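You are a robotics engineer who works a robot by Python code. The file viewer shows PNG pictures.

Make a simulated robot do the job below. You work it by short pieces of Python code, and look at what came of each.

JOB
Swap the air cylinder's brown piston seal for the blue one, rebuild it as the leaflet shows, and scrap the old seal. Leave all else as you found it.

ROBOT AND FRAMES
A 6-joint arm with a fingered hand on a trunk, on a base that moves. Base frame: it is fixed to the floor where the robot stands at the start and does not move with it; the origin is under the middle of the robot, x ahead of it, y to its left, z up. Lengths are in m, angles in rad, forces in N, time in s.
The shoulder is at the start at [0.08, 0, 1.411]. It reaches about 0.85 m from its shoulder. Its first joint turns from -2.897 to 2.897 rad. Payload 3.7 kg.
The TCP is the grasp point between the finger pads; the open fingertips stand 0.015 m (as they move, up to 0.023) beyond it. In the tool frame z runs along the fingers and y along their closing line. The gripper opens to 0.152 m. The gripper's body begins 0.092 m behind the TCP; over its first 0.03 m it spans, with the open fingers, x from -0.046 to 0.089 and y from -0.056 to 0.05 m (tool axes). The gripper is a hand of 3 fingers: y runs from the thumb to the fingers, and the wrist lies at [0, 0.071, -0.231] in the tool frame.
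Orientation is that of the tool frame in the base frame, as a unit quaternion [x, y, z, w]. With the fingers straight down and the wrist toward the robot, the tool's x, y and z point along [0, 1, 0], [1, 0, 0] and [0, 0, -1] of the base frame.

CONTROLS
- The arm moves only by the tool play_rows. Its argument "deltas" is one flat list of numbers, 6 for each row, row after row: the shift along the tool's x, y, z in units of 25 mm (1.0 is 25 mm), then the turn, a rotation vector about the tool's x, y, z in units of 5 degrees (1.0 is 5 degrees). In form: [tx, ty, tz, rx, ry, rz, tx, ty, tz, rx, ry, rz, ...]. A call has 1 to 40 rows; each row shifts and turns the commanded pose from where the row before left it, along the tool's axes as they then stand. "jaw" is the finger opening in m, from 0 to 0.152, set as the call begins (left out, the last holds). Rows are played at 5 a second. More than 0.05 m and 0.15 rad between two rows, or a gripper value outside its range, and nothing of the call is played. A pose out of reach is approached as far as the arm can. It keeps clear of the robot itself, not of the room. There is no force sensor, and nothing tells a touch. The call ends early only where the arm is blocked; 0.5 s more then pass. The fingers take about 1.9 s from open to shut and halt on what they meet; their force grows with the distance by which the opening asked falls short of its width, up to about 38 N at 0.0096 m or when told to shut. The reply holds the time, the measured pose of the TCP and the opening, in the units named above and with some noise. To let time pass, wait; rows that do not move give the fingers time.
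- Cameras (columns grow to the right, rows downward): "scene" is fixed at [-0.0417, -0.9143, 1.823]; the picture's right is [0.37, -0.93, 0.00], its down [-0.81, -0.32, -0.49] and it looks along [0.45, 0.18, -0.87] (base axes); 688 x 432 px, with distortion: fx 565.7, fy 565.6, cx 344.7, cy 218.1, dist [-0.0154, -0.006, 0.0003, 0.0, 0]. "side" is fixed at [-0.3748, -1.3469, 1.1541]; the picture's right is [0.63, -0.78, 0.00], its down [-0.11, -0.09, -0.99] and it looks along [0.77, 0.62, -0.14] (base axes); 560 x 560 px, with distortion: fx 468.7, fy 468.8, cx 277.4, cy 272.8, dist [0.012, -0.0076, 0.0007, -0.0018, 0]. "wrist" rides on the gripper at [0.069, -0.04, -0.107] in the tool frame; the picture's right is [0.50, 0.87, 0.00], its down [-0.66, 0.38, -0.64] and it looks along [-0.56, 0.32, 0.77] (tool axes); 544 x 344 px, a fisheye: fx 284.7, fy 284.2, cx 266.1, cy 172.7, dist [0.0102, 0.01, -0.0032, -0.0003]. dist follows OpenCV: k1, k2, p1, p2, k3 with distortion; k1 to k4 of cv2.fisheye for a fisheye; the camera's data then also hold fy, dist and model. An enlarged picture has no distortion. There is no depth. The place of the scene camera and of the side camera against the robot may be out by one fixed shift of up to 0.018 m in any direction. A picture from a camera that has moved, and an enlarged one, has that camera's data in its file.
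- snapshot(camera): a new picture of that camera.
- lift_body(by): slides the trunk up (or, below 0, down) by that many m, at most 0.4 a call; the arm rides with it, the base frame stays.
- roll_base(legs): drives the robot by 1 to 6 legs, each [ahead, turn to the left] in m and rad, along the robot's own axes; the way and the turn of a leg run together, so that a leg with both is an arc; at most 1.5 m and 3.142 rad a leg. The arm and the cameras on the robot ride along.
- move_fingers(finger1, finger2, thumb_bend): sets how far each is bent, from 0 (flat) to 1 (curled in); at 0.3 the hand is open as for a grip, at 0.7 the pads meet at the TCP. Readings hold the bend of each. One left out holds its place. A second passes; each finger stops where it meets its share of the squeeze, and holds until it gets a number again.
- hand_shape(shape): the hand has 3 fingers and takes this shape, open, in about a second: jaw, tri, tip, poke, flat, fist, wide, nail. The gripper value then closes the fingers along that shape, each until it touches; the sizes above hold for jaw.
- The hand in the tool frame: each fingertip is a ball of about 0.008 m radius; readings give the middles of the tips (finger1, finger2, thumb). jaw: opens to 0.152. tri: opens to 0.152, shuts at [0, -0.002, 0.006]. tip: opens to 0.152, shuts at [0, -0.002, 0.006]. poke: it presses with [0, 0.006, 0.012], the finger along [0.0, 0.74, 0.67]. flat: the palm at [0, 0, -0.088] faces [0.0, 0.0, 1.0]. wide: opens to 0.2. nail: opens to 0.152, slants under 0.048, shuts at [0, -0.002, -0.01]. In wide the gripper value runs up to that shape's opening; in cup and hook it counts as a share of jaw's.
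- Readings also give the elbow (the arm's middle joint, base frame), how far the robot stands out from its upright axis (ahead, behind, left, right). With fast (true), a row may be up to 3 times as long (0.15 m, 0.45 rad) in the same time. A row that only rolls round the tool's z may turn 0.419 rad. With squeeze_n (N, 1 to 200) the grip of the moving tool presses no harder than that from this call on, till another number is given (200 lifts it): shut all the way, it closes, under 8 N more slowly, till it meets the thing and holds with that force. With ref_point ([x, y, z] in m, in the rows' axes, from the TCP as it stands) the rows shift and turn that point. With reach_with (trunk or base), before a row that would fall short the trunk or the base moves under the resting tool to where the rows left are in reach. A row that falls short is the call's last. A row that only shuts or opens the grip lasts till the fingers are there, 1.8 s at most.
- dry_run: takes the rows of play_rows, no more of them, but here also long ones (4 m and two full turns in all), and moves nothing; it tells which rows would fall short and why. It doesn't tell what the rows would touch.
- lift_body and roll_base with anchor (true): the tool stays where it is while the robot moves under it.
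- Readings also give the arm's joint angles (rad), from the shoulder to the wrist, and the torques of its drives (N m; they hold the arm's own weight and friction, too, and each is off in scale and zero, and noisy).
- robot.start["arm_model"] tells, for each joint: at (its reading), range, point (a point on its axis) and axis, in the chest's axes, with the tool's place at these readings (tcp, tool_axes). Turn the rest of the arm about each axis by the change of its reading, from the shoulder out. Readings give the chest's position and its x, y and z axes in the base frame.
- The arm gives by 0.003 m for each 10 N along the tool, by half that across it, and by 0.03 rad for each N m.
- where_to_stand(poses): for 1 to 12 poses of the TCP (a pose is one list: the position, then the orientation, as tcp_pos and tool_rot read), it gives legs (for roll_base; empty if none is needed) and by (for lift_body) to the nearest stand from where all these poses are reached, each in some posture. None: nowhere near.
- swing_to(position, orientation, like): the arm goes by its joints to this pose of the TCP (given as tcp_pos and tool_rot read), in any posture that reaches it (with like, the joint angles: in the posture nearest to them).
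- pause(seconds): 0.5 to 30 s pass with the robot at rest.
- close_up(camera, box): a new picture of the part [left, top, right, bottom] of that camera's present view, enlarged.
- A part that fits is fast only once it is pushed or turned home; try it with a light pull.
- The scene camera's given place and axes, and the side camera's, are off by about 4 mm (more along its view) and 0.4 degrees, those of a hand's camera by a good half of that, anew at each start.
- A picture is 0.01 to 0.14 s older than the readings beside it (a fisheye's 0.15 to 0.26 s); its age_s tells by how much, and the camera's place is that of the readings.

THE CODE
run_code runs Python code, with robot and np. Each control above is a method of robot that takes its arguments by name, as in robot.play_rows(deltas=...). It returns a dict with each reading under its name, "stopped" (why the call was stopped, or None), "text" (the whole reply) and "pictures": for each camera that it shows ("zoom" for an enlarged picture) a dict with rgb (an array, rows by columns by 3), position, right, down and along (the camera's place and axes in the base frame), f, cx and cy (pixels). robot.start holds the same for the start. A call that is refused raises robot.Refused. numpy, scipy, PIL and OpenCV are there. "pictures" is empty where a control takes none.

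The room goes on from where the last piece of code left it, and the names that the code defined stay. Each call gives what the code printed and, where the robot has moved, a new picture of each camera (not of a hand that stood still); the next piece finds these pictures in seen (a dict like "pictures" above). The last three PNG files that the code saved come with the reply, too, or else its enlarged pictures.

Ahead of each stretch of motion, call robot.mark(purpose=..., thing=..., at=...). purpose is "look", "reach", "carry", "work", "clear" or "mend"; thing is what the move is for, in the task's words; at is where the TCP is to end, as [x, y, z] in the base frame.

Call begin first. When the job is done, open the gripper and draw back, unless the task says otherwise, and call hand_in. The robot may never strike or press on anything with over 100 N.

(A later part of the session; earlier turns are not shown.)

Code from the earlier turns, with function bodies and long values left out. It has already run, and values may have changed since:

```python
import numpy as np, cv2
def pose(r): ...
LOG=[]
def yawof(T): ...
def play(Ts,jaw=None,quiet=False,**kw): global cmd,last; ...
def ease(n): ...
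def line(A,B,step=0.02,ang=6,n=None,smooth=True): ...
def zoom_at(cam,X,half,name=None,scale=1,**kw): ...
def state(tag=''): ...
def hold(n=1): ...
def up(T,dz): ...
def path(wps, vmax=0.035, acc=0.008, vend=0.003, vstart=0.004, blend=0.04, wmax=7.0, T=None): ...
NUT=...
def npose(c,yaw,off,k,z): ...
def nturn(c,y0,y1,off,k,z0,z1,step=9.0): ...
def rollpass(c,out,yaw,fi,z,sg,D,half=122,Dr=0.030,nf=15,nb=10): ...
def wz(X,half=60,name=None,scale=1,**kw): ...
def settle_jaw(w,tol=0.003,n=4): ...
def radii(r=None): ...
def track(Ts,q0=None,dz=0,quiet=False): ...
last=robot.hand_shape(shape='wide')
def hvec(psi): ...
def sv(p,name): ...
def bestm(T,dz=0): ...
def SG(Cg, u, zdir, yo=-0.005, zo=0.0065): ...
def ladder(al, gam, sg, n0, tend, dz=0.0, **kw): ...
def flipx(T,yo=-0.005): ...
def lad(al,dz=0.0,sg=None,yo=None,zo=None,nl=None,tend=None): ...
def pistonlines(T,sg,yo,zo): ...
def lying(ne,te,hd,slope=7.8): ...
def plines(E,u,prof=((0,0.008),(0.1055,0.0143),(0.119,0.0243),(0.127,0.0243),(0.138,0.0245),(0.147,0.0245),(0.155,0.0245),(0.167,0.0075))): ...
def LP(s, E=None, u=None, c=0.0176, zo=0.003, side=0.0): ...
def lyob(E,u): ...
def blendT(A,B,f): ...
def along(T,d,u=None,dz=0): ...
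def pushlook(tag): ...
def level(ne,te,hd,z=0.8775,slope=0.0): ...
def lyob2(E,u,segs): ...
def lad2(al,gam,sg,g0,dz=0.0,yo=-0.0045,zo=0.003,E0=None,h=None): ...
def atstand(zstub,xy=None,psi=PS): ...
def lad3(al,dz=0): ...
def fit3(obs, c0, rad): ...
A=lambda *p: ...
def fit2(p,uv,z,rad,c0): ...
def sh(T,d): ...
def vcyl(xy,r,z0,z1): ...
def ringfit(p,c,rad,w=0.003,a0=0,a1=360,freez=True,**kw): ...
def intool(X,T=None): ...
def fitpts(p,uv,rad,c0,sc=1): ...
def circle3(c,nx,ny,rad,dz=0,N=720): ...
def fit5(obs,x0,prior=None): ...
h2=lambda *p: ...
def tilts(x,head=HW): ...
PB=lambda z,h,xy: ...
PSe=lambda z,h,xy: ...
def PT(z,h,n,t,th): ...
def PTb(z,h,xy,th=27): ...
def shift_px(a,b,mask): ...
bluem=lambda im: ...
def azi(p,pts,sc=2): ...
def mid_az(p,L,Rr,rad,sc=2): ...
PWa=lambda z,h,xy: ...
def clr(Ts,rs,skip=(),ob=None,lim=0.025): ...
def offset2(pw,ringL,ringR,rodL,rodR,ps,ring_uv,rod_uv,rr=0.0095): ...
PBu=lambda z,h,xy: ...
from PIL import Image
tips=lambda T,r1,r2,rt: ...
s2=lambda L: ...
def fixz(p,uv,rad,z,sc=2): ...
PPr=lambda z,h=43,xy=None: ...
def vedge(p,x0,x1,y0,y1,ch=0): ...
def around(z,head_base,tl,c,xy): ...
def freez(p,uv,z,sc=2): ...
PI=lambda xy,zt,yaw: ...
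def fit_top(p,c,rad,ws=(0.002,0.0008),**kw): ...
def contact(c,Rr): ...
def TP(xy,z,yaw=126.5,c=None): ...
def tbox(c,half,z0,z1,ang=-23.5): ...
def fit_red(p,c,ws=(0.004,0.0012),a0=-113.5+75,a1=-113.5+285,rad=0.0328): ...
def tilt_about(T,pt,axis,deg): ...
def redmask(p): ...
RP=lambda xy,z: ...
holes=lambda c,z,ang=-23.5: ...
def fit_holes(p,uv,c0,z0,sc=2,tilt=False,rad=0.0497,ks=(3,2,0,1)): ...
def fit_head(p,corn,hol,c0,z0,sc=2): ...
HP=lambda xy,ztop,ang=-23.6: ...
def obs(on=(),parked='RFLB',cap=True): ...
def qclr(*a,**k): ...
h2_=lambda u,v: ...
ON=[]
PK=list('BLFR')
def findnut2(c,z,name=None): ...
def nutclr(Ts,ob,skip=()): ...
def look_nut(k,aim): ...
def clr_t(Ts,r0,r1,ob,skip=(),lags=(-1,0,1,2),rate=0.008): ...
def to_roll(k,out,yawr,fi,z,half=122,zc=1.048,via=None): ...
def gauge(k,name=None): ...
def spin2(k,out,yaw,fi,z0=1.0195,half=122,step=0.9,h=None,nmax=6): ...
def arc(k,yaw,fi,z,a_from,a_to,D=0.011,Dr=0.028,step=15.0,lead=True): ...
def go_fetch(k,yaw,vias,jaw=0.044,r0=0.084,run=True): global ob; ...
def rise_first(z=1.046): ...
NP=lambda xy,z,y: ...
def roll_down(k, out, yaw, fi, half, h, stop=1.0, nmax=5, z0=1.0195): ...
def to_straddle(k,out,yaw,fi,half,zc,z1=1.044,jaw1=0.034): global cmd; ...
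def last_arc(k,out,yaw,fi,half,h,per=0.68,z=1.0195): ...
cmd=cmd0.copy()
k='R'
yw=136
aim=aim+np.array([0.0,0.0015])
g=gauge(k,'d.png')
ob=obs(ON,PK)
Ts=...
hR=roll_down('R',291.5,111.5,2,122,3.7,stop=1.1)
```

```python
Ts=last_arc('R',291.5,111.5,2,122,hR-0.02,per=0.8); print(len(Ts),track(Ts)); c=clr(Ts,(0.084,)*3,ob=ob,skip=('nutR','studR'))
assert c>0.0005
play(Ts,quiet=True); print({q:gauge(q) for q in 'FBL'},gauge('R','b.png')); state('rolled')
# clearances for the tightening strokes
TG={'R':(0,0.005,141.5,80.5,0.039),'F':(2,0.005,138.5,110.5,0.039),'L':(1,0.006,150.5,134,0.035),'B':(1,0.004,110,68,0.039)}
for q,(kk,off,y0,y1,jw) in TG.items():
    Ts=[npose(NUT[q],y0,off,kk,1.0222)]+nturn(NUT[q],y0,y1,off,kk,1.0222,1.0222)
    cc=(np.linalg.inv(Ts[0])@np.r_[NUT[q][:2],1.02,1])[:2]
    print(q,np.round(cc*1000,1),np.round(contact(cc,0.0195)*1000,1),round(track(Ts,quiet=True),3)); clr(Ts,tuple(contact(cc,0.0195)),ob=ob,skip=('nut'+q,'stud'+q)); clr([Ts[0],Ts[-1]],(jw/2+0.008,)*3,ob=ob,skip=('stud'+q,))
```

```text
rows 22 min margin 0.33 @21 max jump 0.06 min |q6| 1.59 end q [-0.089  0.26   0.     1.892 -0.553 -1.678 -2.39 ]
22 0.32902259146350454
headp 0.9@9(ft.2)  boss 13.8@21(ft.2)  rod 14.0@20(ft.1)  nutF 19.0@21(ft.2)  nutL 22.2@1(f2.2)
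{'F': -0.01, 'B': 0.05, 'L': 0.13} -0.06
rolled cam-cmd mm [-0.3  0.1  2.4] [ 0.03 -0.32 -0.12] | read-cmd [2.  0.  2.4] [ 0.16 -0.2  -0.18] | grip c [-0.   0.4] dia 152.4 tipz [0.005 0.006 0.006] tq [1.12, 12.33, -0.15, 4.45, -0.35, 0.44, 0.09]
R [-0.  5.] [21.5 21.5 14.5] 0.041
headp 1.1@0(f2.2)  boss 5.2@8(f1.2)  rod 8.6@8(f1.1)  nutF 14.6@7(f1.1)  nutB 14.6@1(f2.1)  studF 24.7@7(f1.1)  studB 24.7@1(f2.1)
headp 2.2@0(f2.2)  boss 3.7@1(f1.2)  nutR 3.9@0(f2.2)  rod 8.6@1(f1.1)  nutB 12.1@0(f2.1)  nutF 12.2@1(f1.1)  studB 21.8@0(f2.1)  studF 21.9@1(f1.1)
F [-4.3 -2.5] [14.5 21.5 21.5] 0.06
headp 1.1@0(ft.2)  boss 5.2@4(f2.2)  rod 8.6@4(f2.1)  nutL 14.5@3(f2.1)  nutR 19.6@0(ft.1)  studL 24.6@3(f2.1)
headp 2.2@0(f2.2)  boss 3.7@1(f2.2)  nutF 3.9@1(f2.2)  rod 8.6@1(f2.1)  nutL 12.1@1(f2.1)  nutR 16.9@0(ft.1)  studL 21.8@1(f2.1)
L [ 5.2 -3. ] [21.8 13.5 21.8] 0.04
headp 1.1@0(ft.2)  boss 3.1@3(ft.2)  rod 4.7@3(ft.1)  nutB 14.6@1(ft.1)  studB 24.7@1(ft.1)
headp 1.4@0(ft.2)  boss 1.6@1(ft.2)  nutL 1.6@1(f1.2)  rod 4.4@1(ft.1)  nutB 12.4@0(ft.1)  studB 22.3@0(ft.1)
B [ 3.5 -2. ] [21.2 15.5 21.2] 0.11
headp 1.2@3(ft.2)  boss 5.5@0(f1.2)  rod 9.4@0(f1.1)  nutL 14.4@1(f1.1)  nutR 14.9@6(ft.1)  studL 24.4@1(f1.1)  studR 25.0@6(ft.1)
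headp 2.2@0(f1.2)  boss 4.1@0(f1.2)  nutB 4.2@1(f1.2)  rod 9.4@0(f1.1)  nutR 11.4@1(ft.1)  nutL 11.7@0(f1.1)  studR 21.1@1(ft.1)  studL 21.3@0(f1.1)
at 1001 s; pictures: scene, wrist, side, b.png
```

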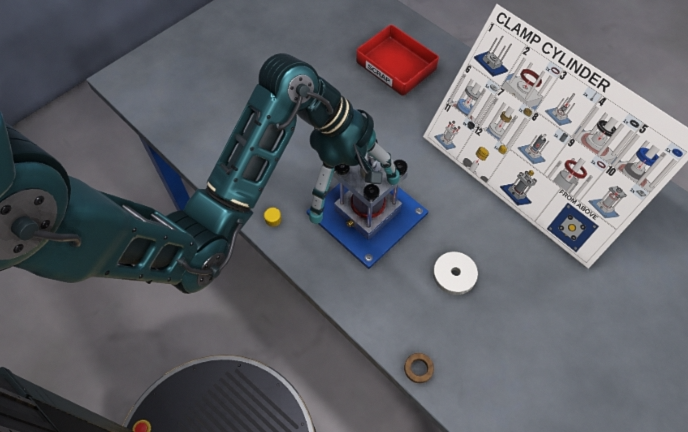

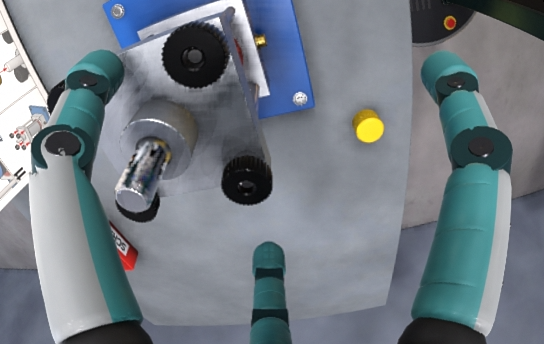

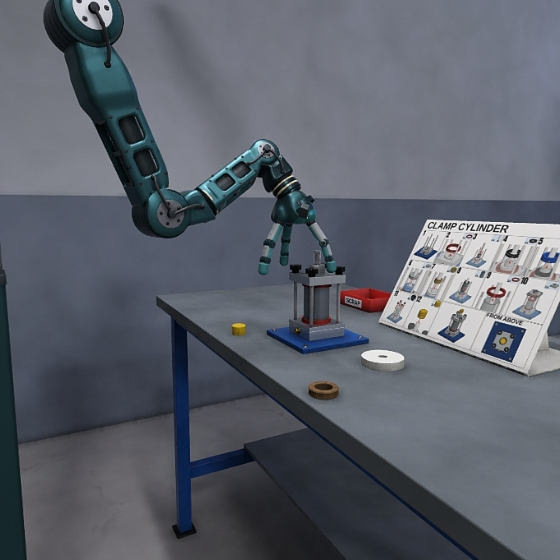

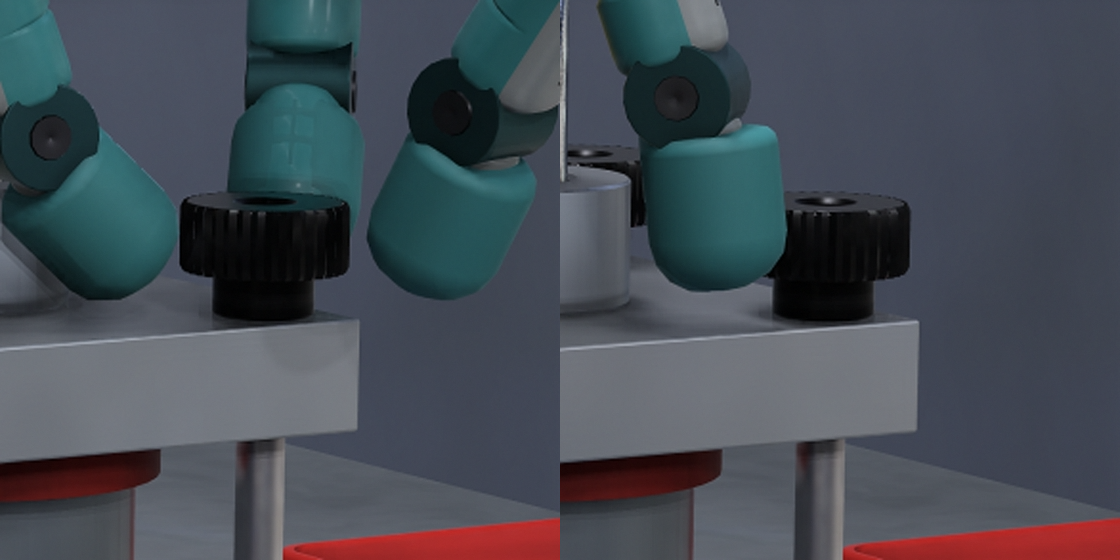

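```python
for r in LOG[:110]:
    try:
        T=pose(r); d={q:np.linalg.norm(T[:2,3]-NUT[q][:2]) for q in NUT}; q=min(d,key=d.get)
        if d[q]<0.012 and T[2,3]<1.035:
            f=np.array(r['fingertips']); print(r['time_s'],q,round(yawof(T),1),round(T[2,3],4),np.round(np.hypot(f[:,0],f[:,1])*1000,1),r['joint torques'][4:],r['joint angles'][6])
    except Exception as e: pass
for q,kk,ys in (('L',2,range(90,29,-10)),('L',1,(152,150,140,134)),('B',1,range(116,45,-10)),('F',2,(142,138,110,106))):
    for y in ys:
        T=npose(NUT[q],y,0.005,kk,1.0222); cc=(np.linalg.inv(T)@np.r_[NUT[q][:2],1.02,1])[:2]
        print(q,kk,y,round(track([T],quiet=True),3),end=' '); clr([T],tuple(contact(cc,0.0195)),ob=ob,skip=('nut'+q,'stud'+q,'headp'))
```

```text
41.7 R 86.9 1.0232 [26.8 26.2 26.4] [-0.51, 0.37, 0.16] -2.054
45.5 R 87.0 1.0207 [17.6 19.9 14. ] [-0.35, 0.28, 0.18] -2.056
47.6 R 137.0 1.0214 [17.6 18.5 12.8] [0.34, 1.29, 0.44] -2.88
50.6 R 87.0 1.025 [26.  25.1 25.5] [-0.47, 0.38, 0.05] -2.053
51.4 R 80.4 1.0222 [28.  28.9 27.6] [-0.62, 0.19, 0.19] -1.957
55.4 R 141.2 1.0232 [20.5 20.  11.7] [-0.5, -0.22, -0.25] -2.953
58.7 R 80.4 1.0228 [28.2 28.6 28.4] [-0.54, 0.29, 0.22] -1.96
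62.6 R 141.2 1.022 [19.8 19.9 11.6] [-0.24, 0.43, 0.18] -2.957
65.8 R 80.7 1.0223 [27.3 27.9 27.5] [-0.55, 0.1, 0.14] -1.958
69.7 R 141.5 1.0207 [19.7 22.  10. ] [-0.01, -0.33, 0.03] -2.962
73.0 R 80.5 1.0219 [26.7 28.2 28.1] [-0.44, 0.29, 0.03] -1.957
76.9 R 141.3 1.021 [20.5 20.  10.7] [-0.36, -0.24, -0.19] -2.957
80.1 R 80.4 1.0213 [27.3 28.4 27.5] [-0.54, 0.09, 0.13] -1.958
83.8 R 141.4 1.0235 [19.1 21.9 11.2] [-0.01, 0.41, 0.12] -2.962
87.0 R 80.4 1.0235 [29.4 26.8 27.8] [-0.52, 0.16, 0.14] -1.957
91.0 R 141.5 1.024 [20.8 20.6 12.2] [-0.34, 0.39, 0.08] -2.96
94.2 R 80.2 1.023 [28.7 28.3 28.4] [-0.51, 0.12, 0.18] -1.958
97.7 R 141.5 1.0233 [19.7 20.6 11.1] [-0.39, 0.36, -0.21] -2.964
100.9 R 80.4 1.023 [28.7 27.7 28.3] [-0.55, 0.06, 0.12] -1.957
104.7 R 141.2 1.0221 [19.9 20.5 10.4] [-0.29, 0.32, -0.13] -2.958
107.9 R 80.2 1.0234 [27.9 28.7 27.6] [-0.62, 0.03, 0.15] -1.958
111.6 R 141.5 1.0227 [19.3 20.7 11.9] [-0.16, 0.68, 0.16] -2.962
114.9 R 80.2 1.0237 [28.1 28.5 27.7] [-0.47, 0.39, 0.06] -1.955
118.2 R 141.4 1.0224 [19.4 19.6 12.5] [-0.47, 1.71, 0.01] -2.96
121.5 R 80.5 1.0244 [28.4 28.3 28. ] [-0.61, 0.2, 0.03] -1.962
125.2 R 141.4 1.0247 [18.  22.4 11. ] [0.02, 0.29, 0.18] -2.964
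128.4 R 80.2 1.025 [27.3 27.7 27.9] [-0.5, 0.16, 0.15] -1.958
132.1 R 141.6 1.0235 [19.6 20.5 10.9] [-0.45, 0.36, -0.16] -2.964
135.4 R 80.2 1.0251 [27.4 27.6 28.2] [-0.49, 0.33, 0.14] -1.96
139.1 R 141.4 1.0245 [20.8 19.5 11.5] [-0.45, 0.09, -0.25] -2.962
142.3 R 80.2 1.025 [29.1 28.2 27.5] [-0.39, 0.11, 0.14] -1.963
173.3 R 111.4 1.0258 [27.3 27.7 27.7] [-0.46, 0.62, 0.14] -2.442
174.8 R 111.4 1.0256 [18.5 17.7 17.1] [-0.4, 0.52, 0.09] -2.442
186.6 F 110.2 1.0231 [27.5 27.3 26.9] [-0.34, 0.6, 0.11] -2.482
188.9 F 138.5 1.0211 [ 9.4 21.  17.7] [0.55, 2.26, 0.59] -2.948
191.3 F 110.1 1.0236 [28.1 27.4 29. ] [-0.33, 0.66, 0.06] -2.48
193.6 F 138.7 1.0236 [13.4 20.  18.8] [-0.05, 1.98, 0.3] -2.944
243.4 F 132.1 1.026 [27.4 27.8 27.3] [-0.23, 0.75, 0.18] -2.827
244.9 F 132.1 1.0263 [18.9 19.3 17.6] [-0.24, 0.69, 0.11] -2.829
255.6 L 133.8 1.0245 [25.5 24.5 26.3] [-0.29, 0.69, 0.15] -2.688
257.5 L 150.5 1.0213 [18.8 10.6 21.7] [-0.88, 1.2, -0.33] -2.964
259.5 L 133.8 1.0243 [23.3 16.2 22.9] [-0.41, 0.46, 0.11] -2.686
260.9 L 150.5 1.0234 [19.6 12.2 18.7] [-0.59, 0.29, -0.34] -2.964
304.7 L 146.7 1.027 [28.9 28.9 29.2] [-0.19, 0.74, 0.21] -2.922
306.4 L 146.9 1.0266 [16.8 21.  18.2] [-0.35, 1.0, -0.03] -2.922
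318.1 B 76.2 1.0227 [28.3 27.5 26.8] [-0.51, 0.12, 0.15] -1.754
320.6 B 110.0 1.0234 [19.6  8.3 19.6] [-1.52, -0.14, -0.61] -2.265
L 2 90 0.142 boss 1.8@0(ft.2)  rod 2.9@0(ft.1)  nutF 16.8@0(ft.1)
L 2 80 0.053 boss 6.1@0(ft.2)  rod 10.2@0(ft.1)  nutF 14.8@0(ft.1)  studF 24.9@0(ft.1)
L 2 70 -0.037 boss 10.9@0(ft.2)  nutF 14.5@0(ft.1)  rod 17.1@0(ft.1)  studF 24.6@0(ft.1)
L 2 60 -0.126 boss 15.8@0(ft.2)  nutF 16.0@0(ft.1)  nutB 21.9@0(f2.1)  rod 23.3@0(ft.1)
L 2 50 -0.213 nutB 18.0@0(f2.1)  nutF 19.0@0(ft.1)  boss 19.3@0(f2.2)
L 2 40 -0.296 boss 14.4@0(f2.2)  nutB 15.4@0(f2.1)  rod 21.6@0(f2.1)  nutF 23.2@0(ft.1)
L 2 30 -0.372 boss 9.6@0(f2.2)  nutB 14.4@0(f2.1)  rod 15.3@0(f2.1)  studB 24.5@0(f2.1)
L 1 152 0.012 boss 10.5@0(ft.2)  nutB 14.5@0(ft.1)  rod 16.6@0(ft.1)  studB 24.5@0(ft.1)
L 1 150 0.046 boss 9.6@0(ft.2)  nutB 14.4@0(ft.1)  rod 15.3@0(ft.1)  studB 24.5@0(ft.1)
L 1 140 0.216 boss 4.9@0(ft.2)  rod 8.1@0(ft.1)  nutB 15.2@0(ft.1)
L 1 134 0.315 boss 2.3@0(ft.2)  rod 3.7@0(ft.1)  nutB 16.5@0(ft.1)
B 1 116 0.481 boss 3.6@0(f1.2)  rod 5.9@0(f1.1)  nutL 15.8@0(f1.1)
B 1 106 0.411 boss 8.2@0(f1.2)  rod 13.2@0(f1.1)  nutL 14.5@0(f1.1)  studL 24.5@0(f1.1)
B 1 96 0.334 boss 13.0@0(f1.2)  nutL 14.9@0(f1.1)  rod 19.8@0(f1.1)  nutR 24.9@0(ft.1)  studL 25.0@0(f1.1)
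B 1 86 0.255 nutL 17.1@0(f1.1)  boss 17.9@0(f1.2)  nutR 20.4@0(ft.1)
B 1 76 0.175 nutR 16.9@0(ft.1)  boss 17.5@0(ft.2)  nutL 20.6@0(f1.1)
B 1 66 0.096 boss 12.6@0(ft.2)  nutR 15.0@0(ft.1)  rod 19.2@0(ft.1)
B 1 56 0.023 boss 7.7@0(ft.2)  rod 12.6@0(ft.1)  nutR 14.7@0(ft.1)  studR 24.7@0(ft.1)
B 1 46 -0.044 boss 3.2@0(ft.2)  rod 5.2@0(ft.1)  nutR 16.1@0(ft.1)
F 2 142 -0.0 nutR 18.3@0(ft.1)  nutL 18.7@0(f2.1)  boss 19.8@0(ft.2)
F 2 138 0.069 nutL 17.4@0(f2.1)  boss 18.5@0(f2.2)  nutR 19.8@0(ft.1)
F 2 110 0.38 boss 5.0@0(f2.2)  rod 8.2@0(f2.1)  nutL 15.2@0(f2.1)
F 2 106 0.352 boss 3.2@0(f2.2)  rod 5.3@0(f2.1)  nutL 15.9@0(f2.1)
at 1001 s; pictures: none, as the robot has not moved
```

```python
def go_nut(q,y0,r0,zc=1.07,z1=None,run=True):
    kk,off,_,_,jw=TG[q]; S_=npose(NUT[q],y0,off,kk,1.0218)
    T0=cmd.copy(); T1=[]
    if z1 is not None:
        T0[2,3]=z1; T1=path([T0],vmax=0.014,vstart=0.005,vend=0.012)
    a=T0.copy(); a[2,3]=zc; b=S_.copy(); b[2,3]=zc
    Ts=path([(a,0.015),(b,0.02),(up(S_,0.014),0.014),(S_,0.007)],vmax=0.02,vstart=0.006,blend=[0.012,0.014,0.004],wmax=8,T=T0)
    m=track(T1+Ts); c=clr_t(Ts,r0,jw/2+0.008,ob,skip=('headp','nut'+q)); print(c)
    if not run: return Ts
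    assert m>0.025 and c[0]>0.001
    robot.mark(purpose='reach',thing='knurled nut',at=list(S_[:3,3]))
    if T1: play(T1,quiet=True)
    play(Ts[:-3],jaw=jw,squeeze_n=200,quiet=True); settle_jaw(jw)
    return Ts[-3:]
rest=go_nut('L',150.5,0.084,zc=1.07,z1=1.05)
state('above L'); print(radii()); print([round(T[2,3],4) for T in rest])
_=wz([*NUT['L'][:2],1.0221],55,'a.png',circ=[([*NUT['L'][:2],1.0221],0.0126)])
_=zoom_at('side',[*NUT['L'][:2],1.025],16,'b.png')
```

```text
rows 15 min margin 0.02 @10 max jump 0.10 min |q6| 1.49 end q [-0.039  0.239  0.     1.933 -0.14  -1.486 -2.962]
(np.float64(6.938893903907228e-18), ('rod', 3, 'ft.2', 0, np.float64(0.052)))
Traceback (most recent call last):
  File "code351", line 15, in <module>
    rest=go_nut('L',150.5,0.084,zc=1.07,z1=1.05)
  File "code351", line 10, in go_nut
    assert m>0.025 and c[0]>0.001
           ^^^^^^^^^^^^^^^^^^^^^^
AssertionError
at 1001 s; pictures: none, as the robot has not moved
```

```python
def go_nut(q,y0,r0,zc=1.07,z1=None,run=True,dy=3):
    kk,off,_,_,jw=TG[q]; S_=npose(NUT[q],y0,off,kk,1.0218)
    T0=cmd.copy(); T1=[]
    if z1 is not None:
        T0[2,3]=z1; T1=path([T0],vmax=0.014,vstart=0.005,vend=0.012)
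    a=T0.copy(); a[2,3]=zc; b=npose(NUT[q],y0-dy,off,kk,zc); E=up(S_,0.017)
    Ts=path([(a,0.015),(b,0.02),(E,0.014)],vmax=0.02,vstart=0.006,vend=0.005,blend=[0.012,0.012],wmax=8,T=T0)
    m=track(T1+Ts); c=clr_t(Ts,r0,jw/2+0.008,ob,skip=('headp',)); print(c)
    if not run: return Ts
    assert m>0.025 and c[0]>0.001
    robot.mark(purpose='reach',thing='knurled nut',at=list(S_[:3,3]))
    if T1: play(T1,quiet=True)
    play(Ts,jaw=jw,squeeze_n=200,quiet=True); settle_jaw(jw)
    return S_
S_=go_nut('L',150,0.084,zc=1.078,z1=1.056)
state('above L'); print(radii())
_=wz([*NUT['L'][:2],1.0221],55,'a.png',circ=[([*NUT['L'][:2],1.0221],0.0126)])
_=zoom_at('side',[*NUT['L'][:2],1.025],16,'b.png')
```

```text
rows 13 min margin 0.04 @12 max jump 0.10 min |q6| 1.55 end q [-0.041  0.263  0.     1.969 -0.146 -1.548 -2.962]
(np.float64(0.0045351744805791575), ('nutL', 9, 'f1.2', -1, np.float64(0.026)))
above L cam-cmd mm [ 0.4 -0.1  2. ] [ 0.1  -0.45 -0.34] | read-cmd [1.7 0.  2.3] [ 0.07 -0.36 -0.25] | grip c [-0.2 -0.8] dia 35.6 tipz [0.007 0.007 0.006] tq [0.82, 11.95, -0.2, 4.42, -0.2, 0.68, 0.12]
[0.025 0.026 0.027]
at 1005 s; pictures: scene, wrist, side, a.png, b.png
```

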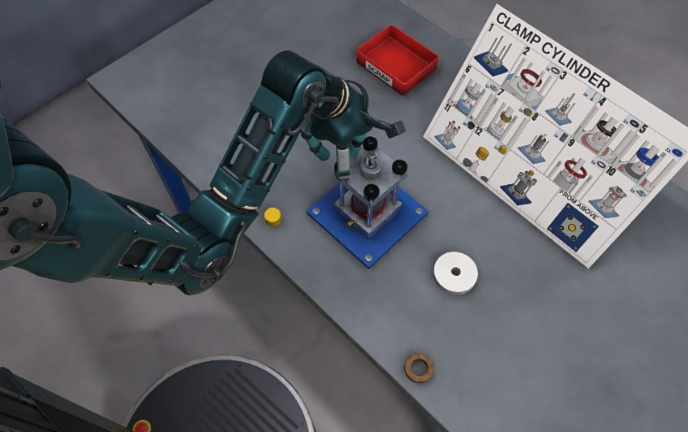

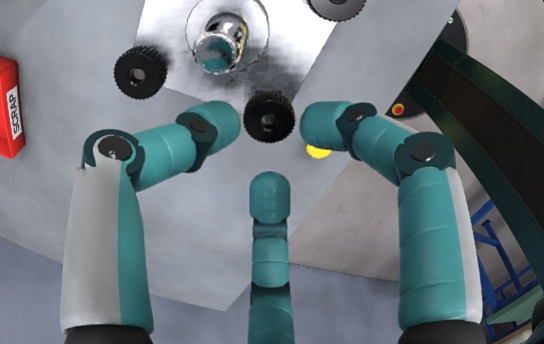

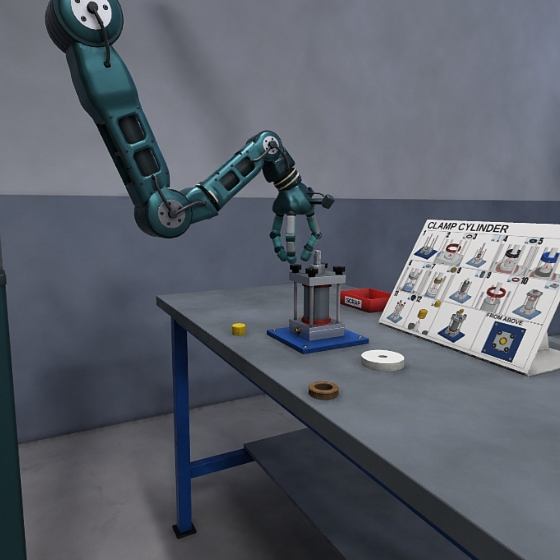

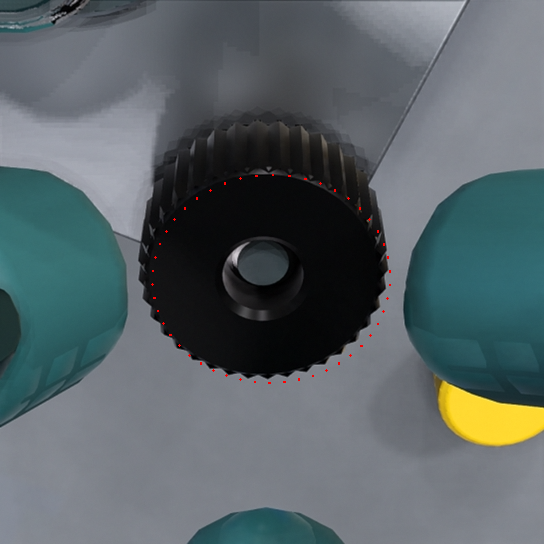

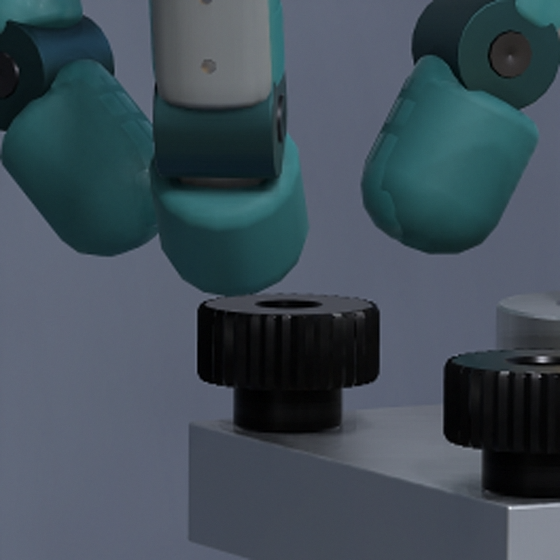

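```python
def stroke(q,y0,y1,z=1.0213,F=200,n=None):
    kk,off,_,_,jw=TG[q]
    play(hold(1),jaw=0,squeeze_n=F,quiet=True); t0=last['joint torques'][4:]; r0=radii(); g0=gauge(q); pa=wz([*NUT[q][:2],1.0221],45)
    Ts=nturn(NUT[q],y0,y1,off,kk,z,z,step=6.0)
    play(Ts,quiet=True); pb=wz([*NUT[q][:2],1.0221],45)
    print(q,'t',last['time_s'],'gauge',g0,'->',gauge(q,'b.png'),'tq',t0,last['joint torques'][4:],'radii',r0,radii(),'yaw',round(yawof(pose(last)),1))
    Image.fromarray(np.hstack([pa['rgb'],pb['rgb']])).save('a.png')
S_[2,3]=1.0213
play(path([S_],vmax=0.008,vstart=0.004,vend=0.002),quiet=True); state('at L'); print(gauge('L'))
robot.mark(purpose='work',thing='knurled nut',at=[*NUT['L'][:2],1.021])
stroke('L',150,134)
```

```text
at L cam-cmd mm [ 0.4 -1.3  2.1] [ 0.11 -0.5  -0.22] | read-cmd [ 2.  -1.4  2.3] [ 0.07 -0.36 -0.25] | grip c [-0.2 -0.8] dia 35.6 tipz [0.007 0.007 0.006] tq [0.11, 11.19, 0.27, 4.44, -0.26, 0.77, 0.19]
0.14
L t 1007.8 gauge 0.14 -> 0.07 tq [-0.23, 0.79, 0.09] [-0.53, 0.33, -0.08] radii [0.02  0.014 0.02 ] [0.019 0.013 0.019] yaw 134.0
at 1008 s; pictures: scene, wrist, side, b.png, a.png
```

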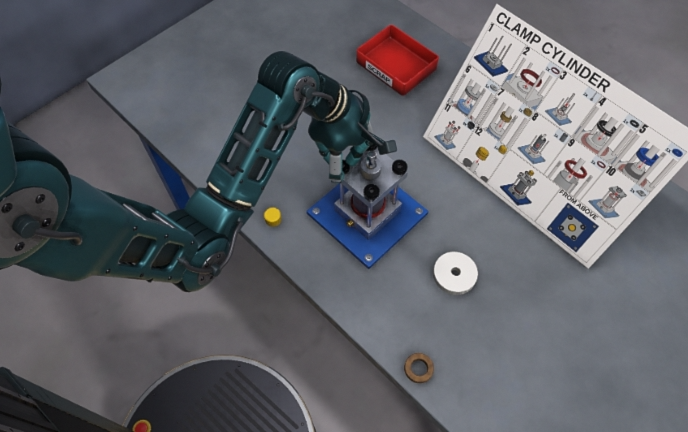

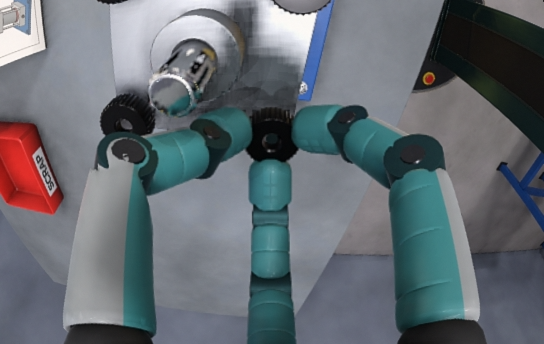

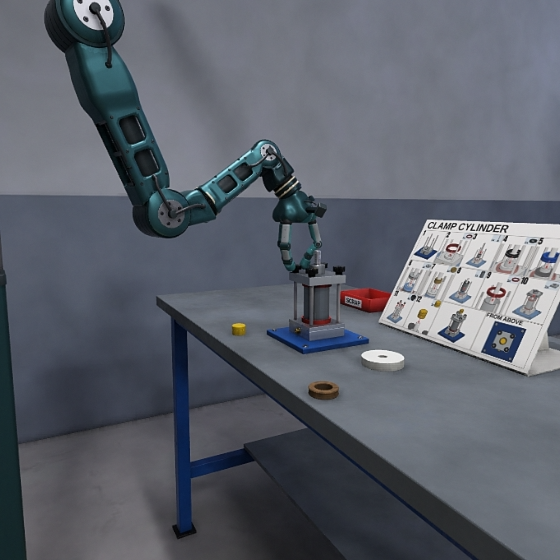

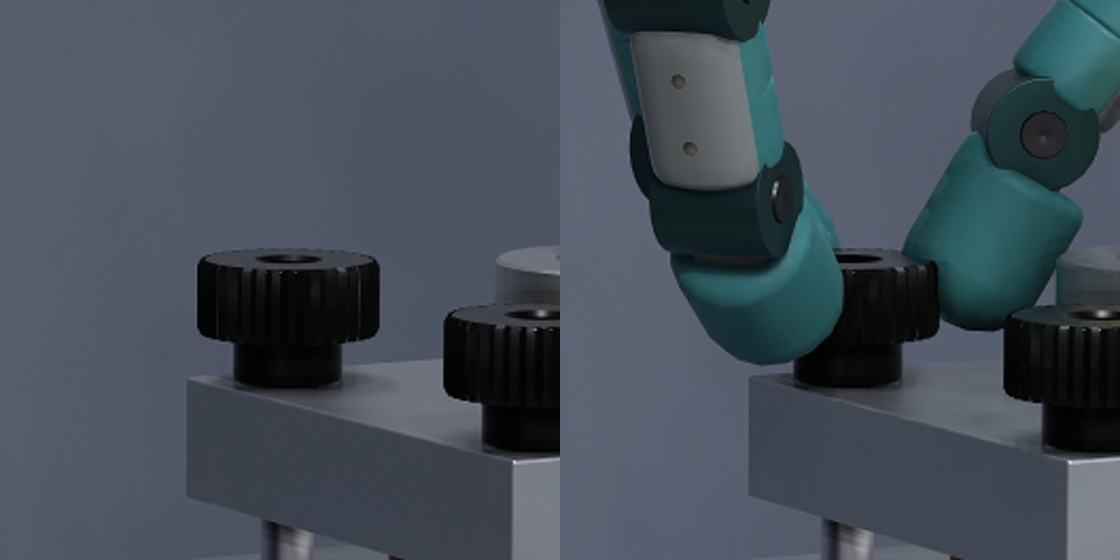

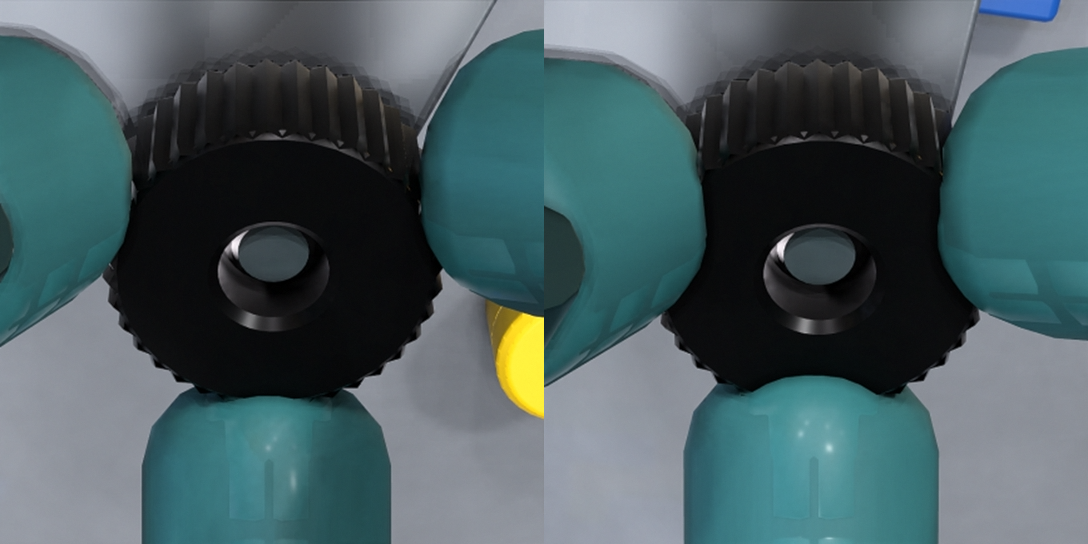

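```python
def regrip(q,ya,yb,z=1.0202):
    kk,off,_,_,jw=TG[q]
    play(hold(1),jaw=jw,squeeze_n=200,quiet=True); settle_jaw(jw,tol=0.004)
    play(nturn(NUT[q],ya,yb,off,kk,cmd[2,3],z,step=9.0),quiet=True)
regrip('L',134,150,1.0202); print(gauge('L'),radii())
stroke('L',150,134,z=1.0202)
```

```text
0.07 [0.027 0.026 0.025]
L t 1012.3 gauge 0.07 -> 0.03 tq [-0.28, 0.61, 0.02] [-1.09, 0.57, -0.18] radii [0.022 0.014 0.023] [0.02 0.01 0.02] yaw 133.9
at 1012 s; pictures: scene, wrist, side, b.png, a.png
```

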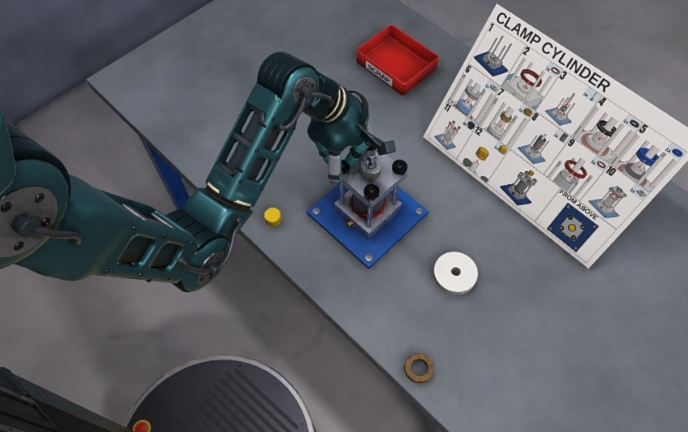

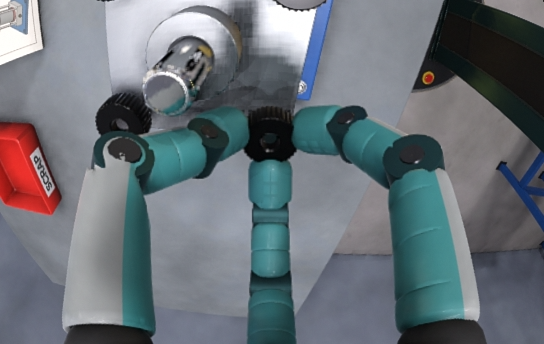

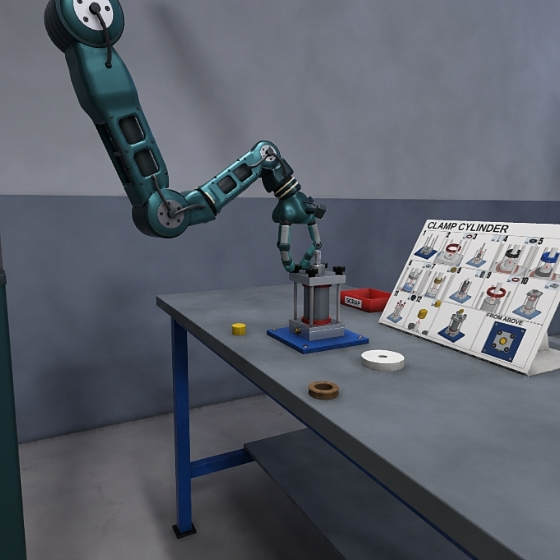

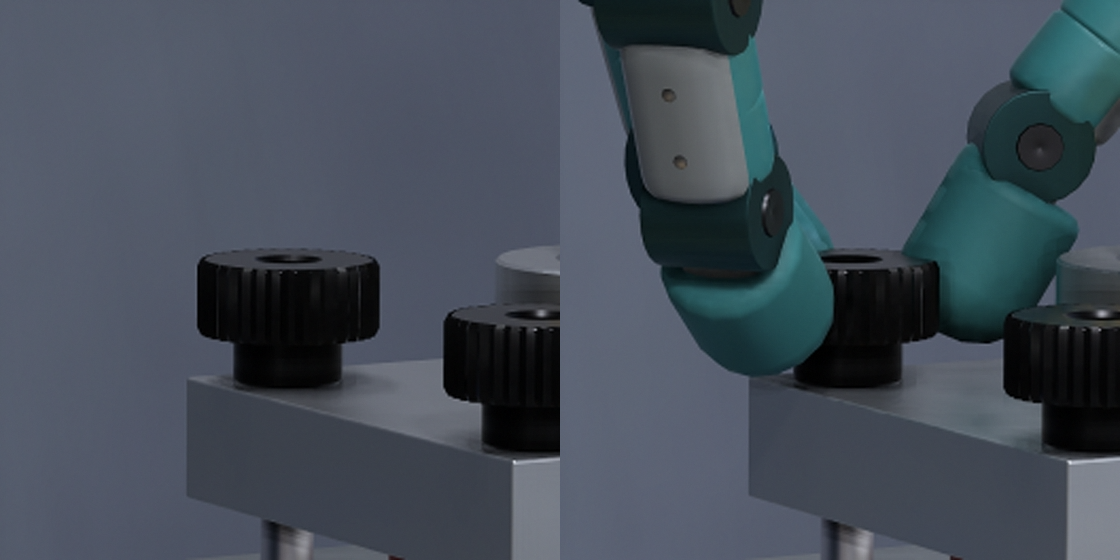

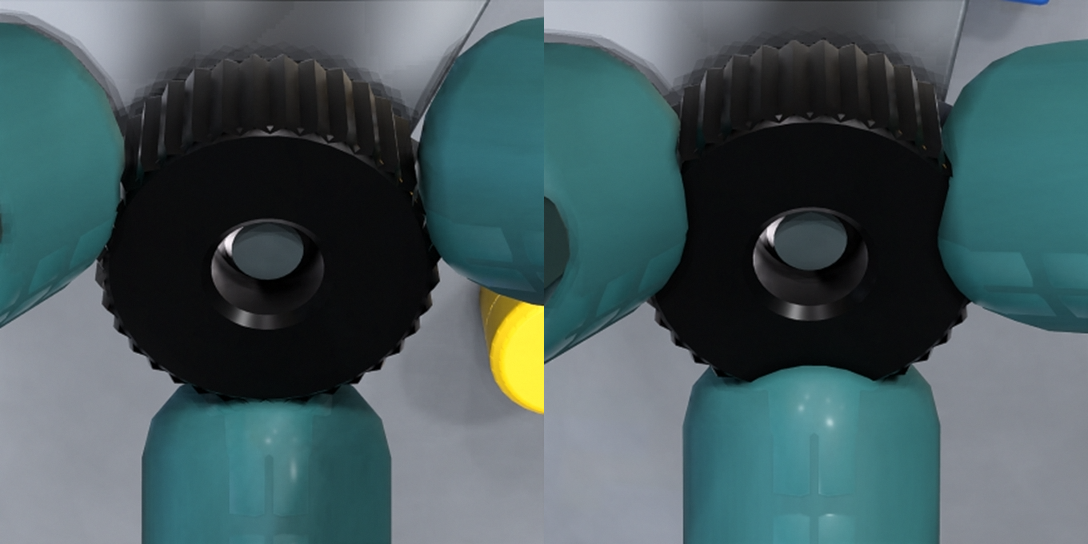

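```python
def stroke(q,y0,y1,z=1.0205,F=200):
    kk,off,_,_,jw=TG[q]
    play(hold(1),jaw=0,squeeze_n=F,quiet=True); play(hold(1),quiet=True)
    t0=last['joint torques'][4:]; r0=radii(); g0=gauge(q); pa=wz([*NUT[q][:2],1.0221],45)
    Ts=nturn(NUT[q],y0,y1,off,kk,z,z,step=6.0)
    play(Ts,quiet=True); pb=wz([*NUT[q][:2],1.0221],45)
    print(q,'t',last['time_s'],'gauge',g0,'->',gauge(q,'b.png'),'tq',t0,last['joint torques'][4:],'radii',r0,radii(),'yaw',round(yawof(pose(last)),1))
    Image.fromarray(np.hstack([pa['rgb'],pb['rgb']])).save('a.png')
regrip('L',134,150,1.0205); print(gauge('L'),radii())
stroke('L',150,134,z=1.0205); print({q:gauge(q) for q in 'FBR'})
```

```text
0.04 [0.027 0.026 0.027]
L t 1017.3 gauge 0.02 -> -0.03 tq [-0.81, 1.2, -0.2] [-1.5, 0.98, -0.48] radii [0.019 0.01  0.021] [0.019 0.01  0.021] yaw 134.4
{'F': -0.03, 'B': 0.02, 'R': -0.08}
at 1017 s; pictures: scene, wrist, side, b.png, a.png
```

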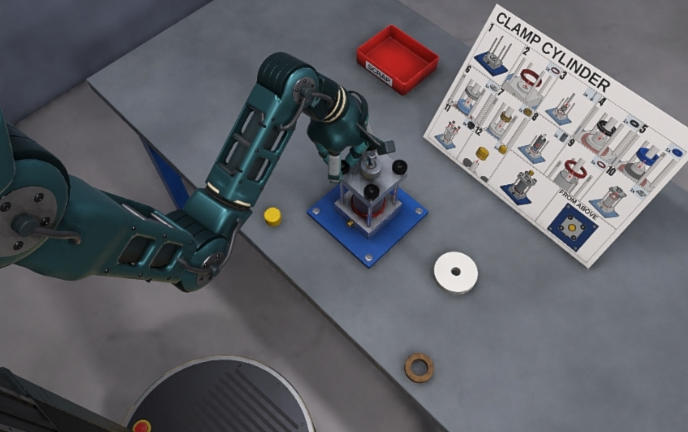

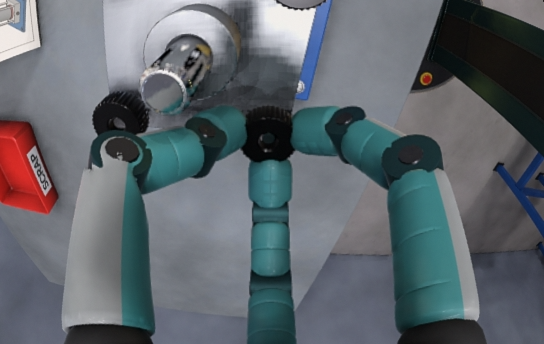

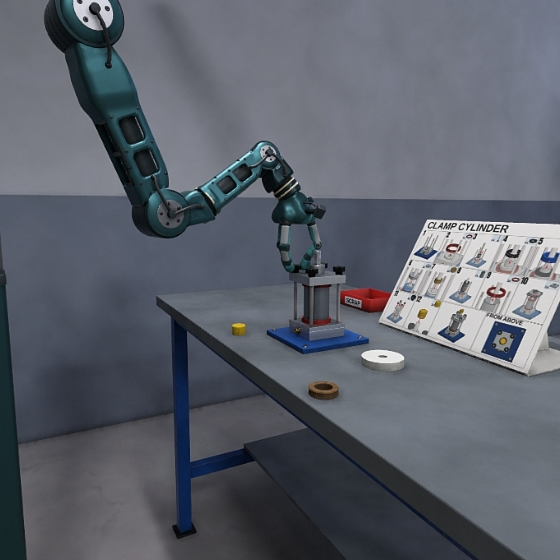

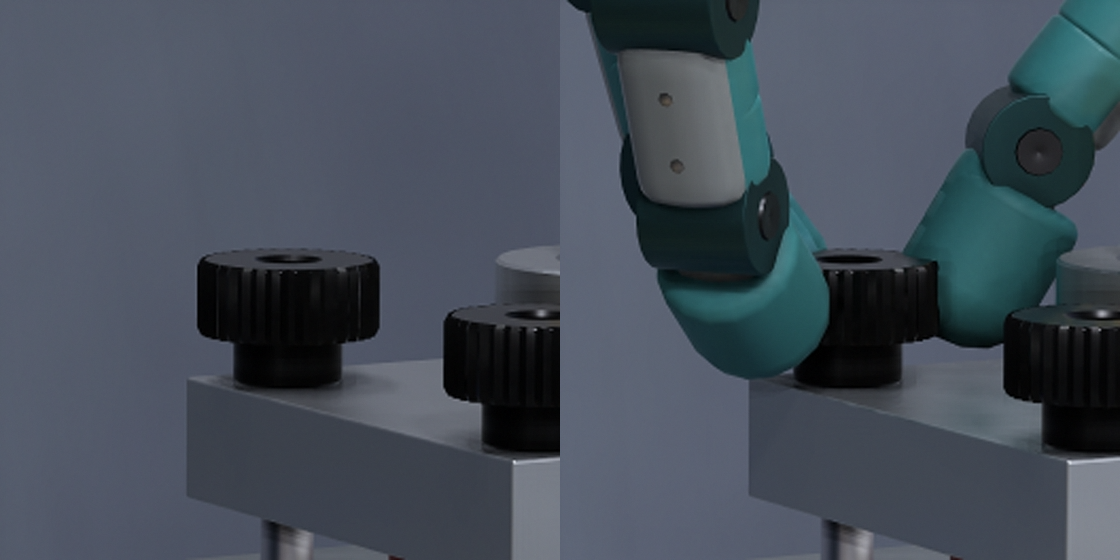

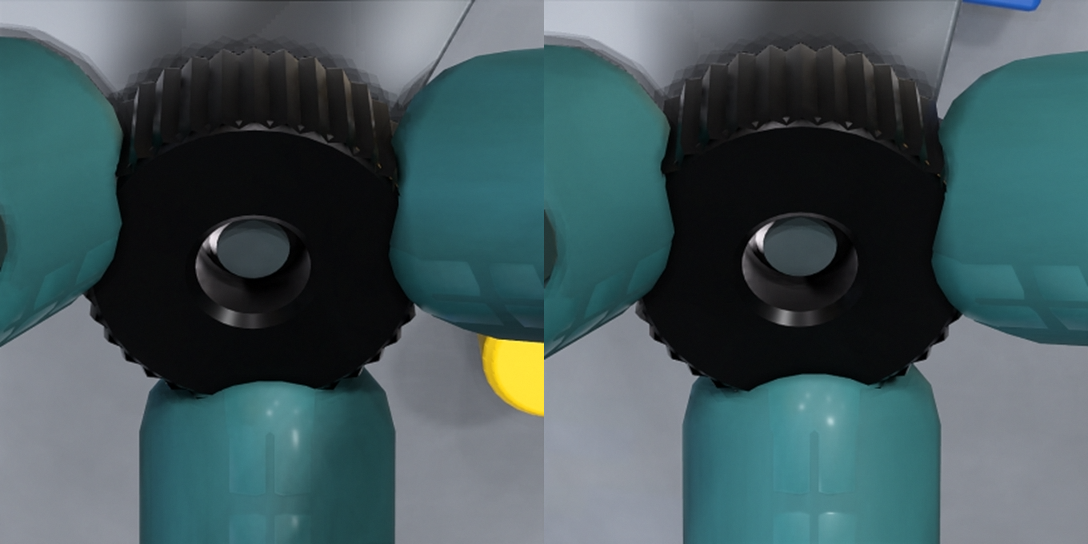

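```python
regrip('L',134,150,1.0208); print(gauge('L'),radii())
stroke('L',150,134,z=1.0208); print({q:gauge(q) for q in 'FBR'})
```

```text
0.0 [0.025 0.025 0.025]
L t 1022.5 gauge -0.04 -> -0.11 tq [-0.84, 1.32, -0.15] [-0.99, 1.02, -0.19] radii [0.018 0.01  0.021] [0.018 0.01  0.021] yaw 134.3
{'F': -0.03, 'B': 0.03, 'R': -0.1}
at 1022 s; pictures: scene, wrist, side, b.png, a.png
```

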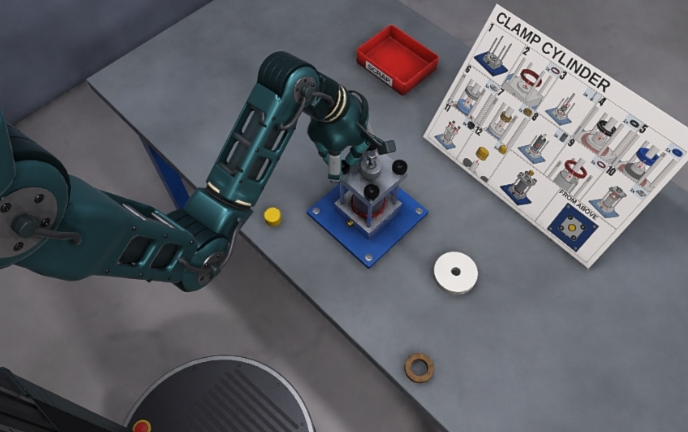

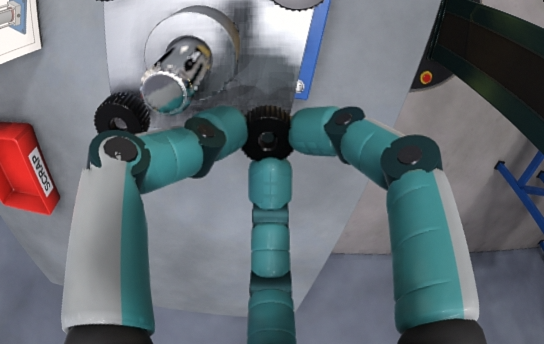

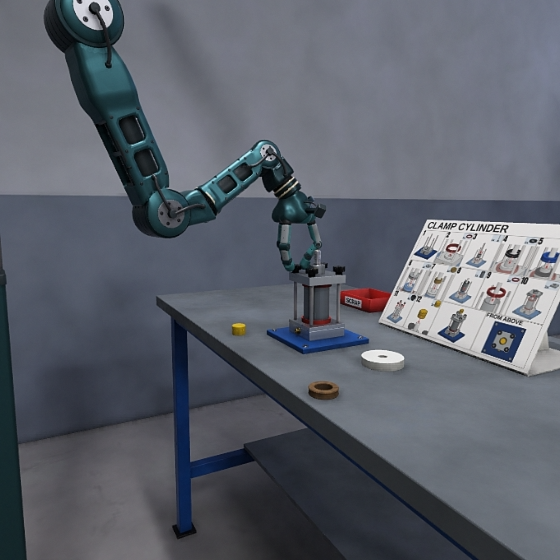

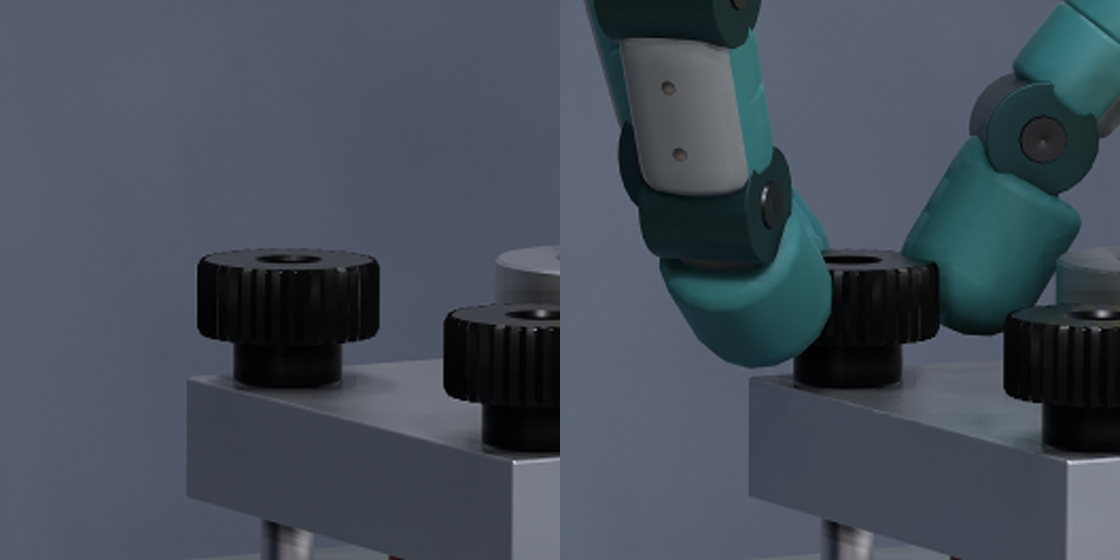

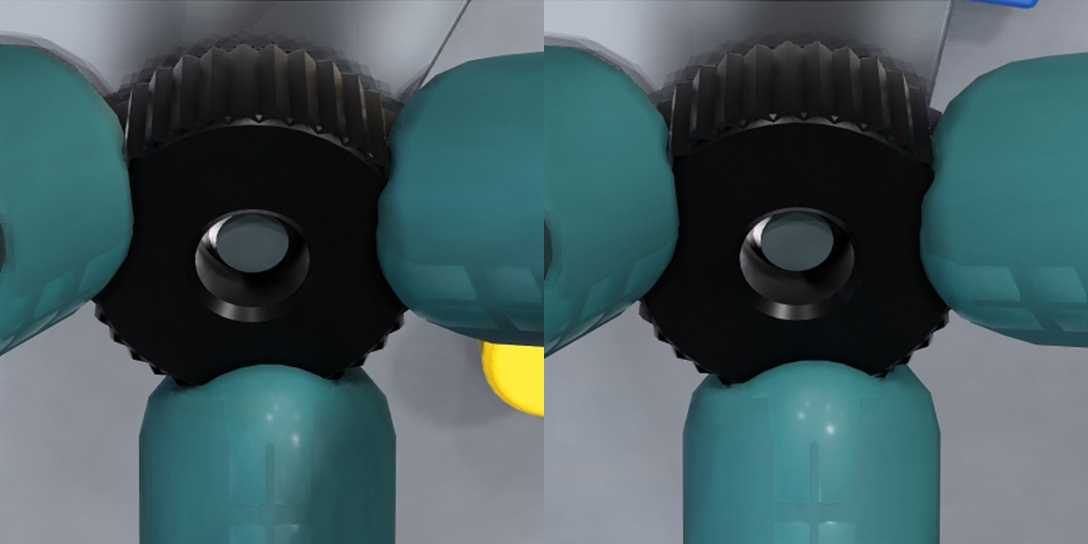

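```python
def let_go(q):
    jw=TG[q][4]
    play(hold(1),jaw=jw,squeeze_n=200,quiet=True); settle_jaw(jw,tol=0.004); print('released',q,gauge(q),radii())
let_go('L')
Ts=go_nut('R',140,0.0255,zc=1.076,run=False); print(len(Ts))
S_=go_nut('R',140,0.0255,zc=1.076)
state('above R'); print(radii(),{q:gauge(q) for q in 'FBLR'})
_=wz([*NUT['R'][:2],1.0221],55,'a.png',circ=[([*NUT['R'][:2],1.0221],0.0126)])
```

```text
jaw not settled [0.031 0.016 0.03 ]
released L -0.1 [0.023 0.016 0.023]
rows 13 min margin 0.05 @12 max jump 0.06 min |q6| 1.42 end q [ 0.139  0.47   0.     1.635 -0.144 -1.42  -2.948]
(np.float64(0.0015917327435326627), ('nutL', 0, 'f1.2', 1, np.float64(0.026)))
13
rows 13 min margin 0.05 @12 max jump 0.06 min |q6| 1.42 end q [ 0.139  0.47   0.     1.635 -0.144 -1.42  -2.948]
(np.float64(0.0015917327435326627), ('nutL', 0, 'f1.2', 1, np.float64(0.026)))
above R cam-cmd mm [0.7 0.3 1.2] [ 0.19 -0.06  0.11] | read-cmd [ 2.2 -0.7  0.7] [ 0.26 -0.01  0.16] | grip c [-0.7 -0.4] dia 38.4 tipz [0.006 0.007 0.006] tq [0.66, 15.15, 0.08, 5.24, -0.23, 0.78, 0.22]
[0.026 0.028 0.028] {'F': -0.01, 'B': 0.02, 'L': -0.03, 'R': -0.03}
at 1029 s; pictures: scene, wrist, side, a.png
```

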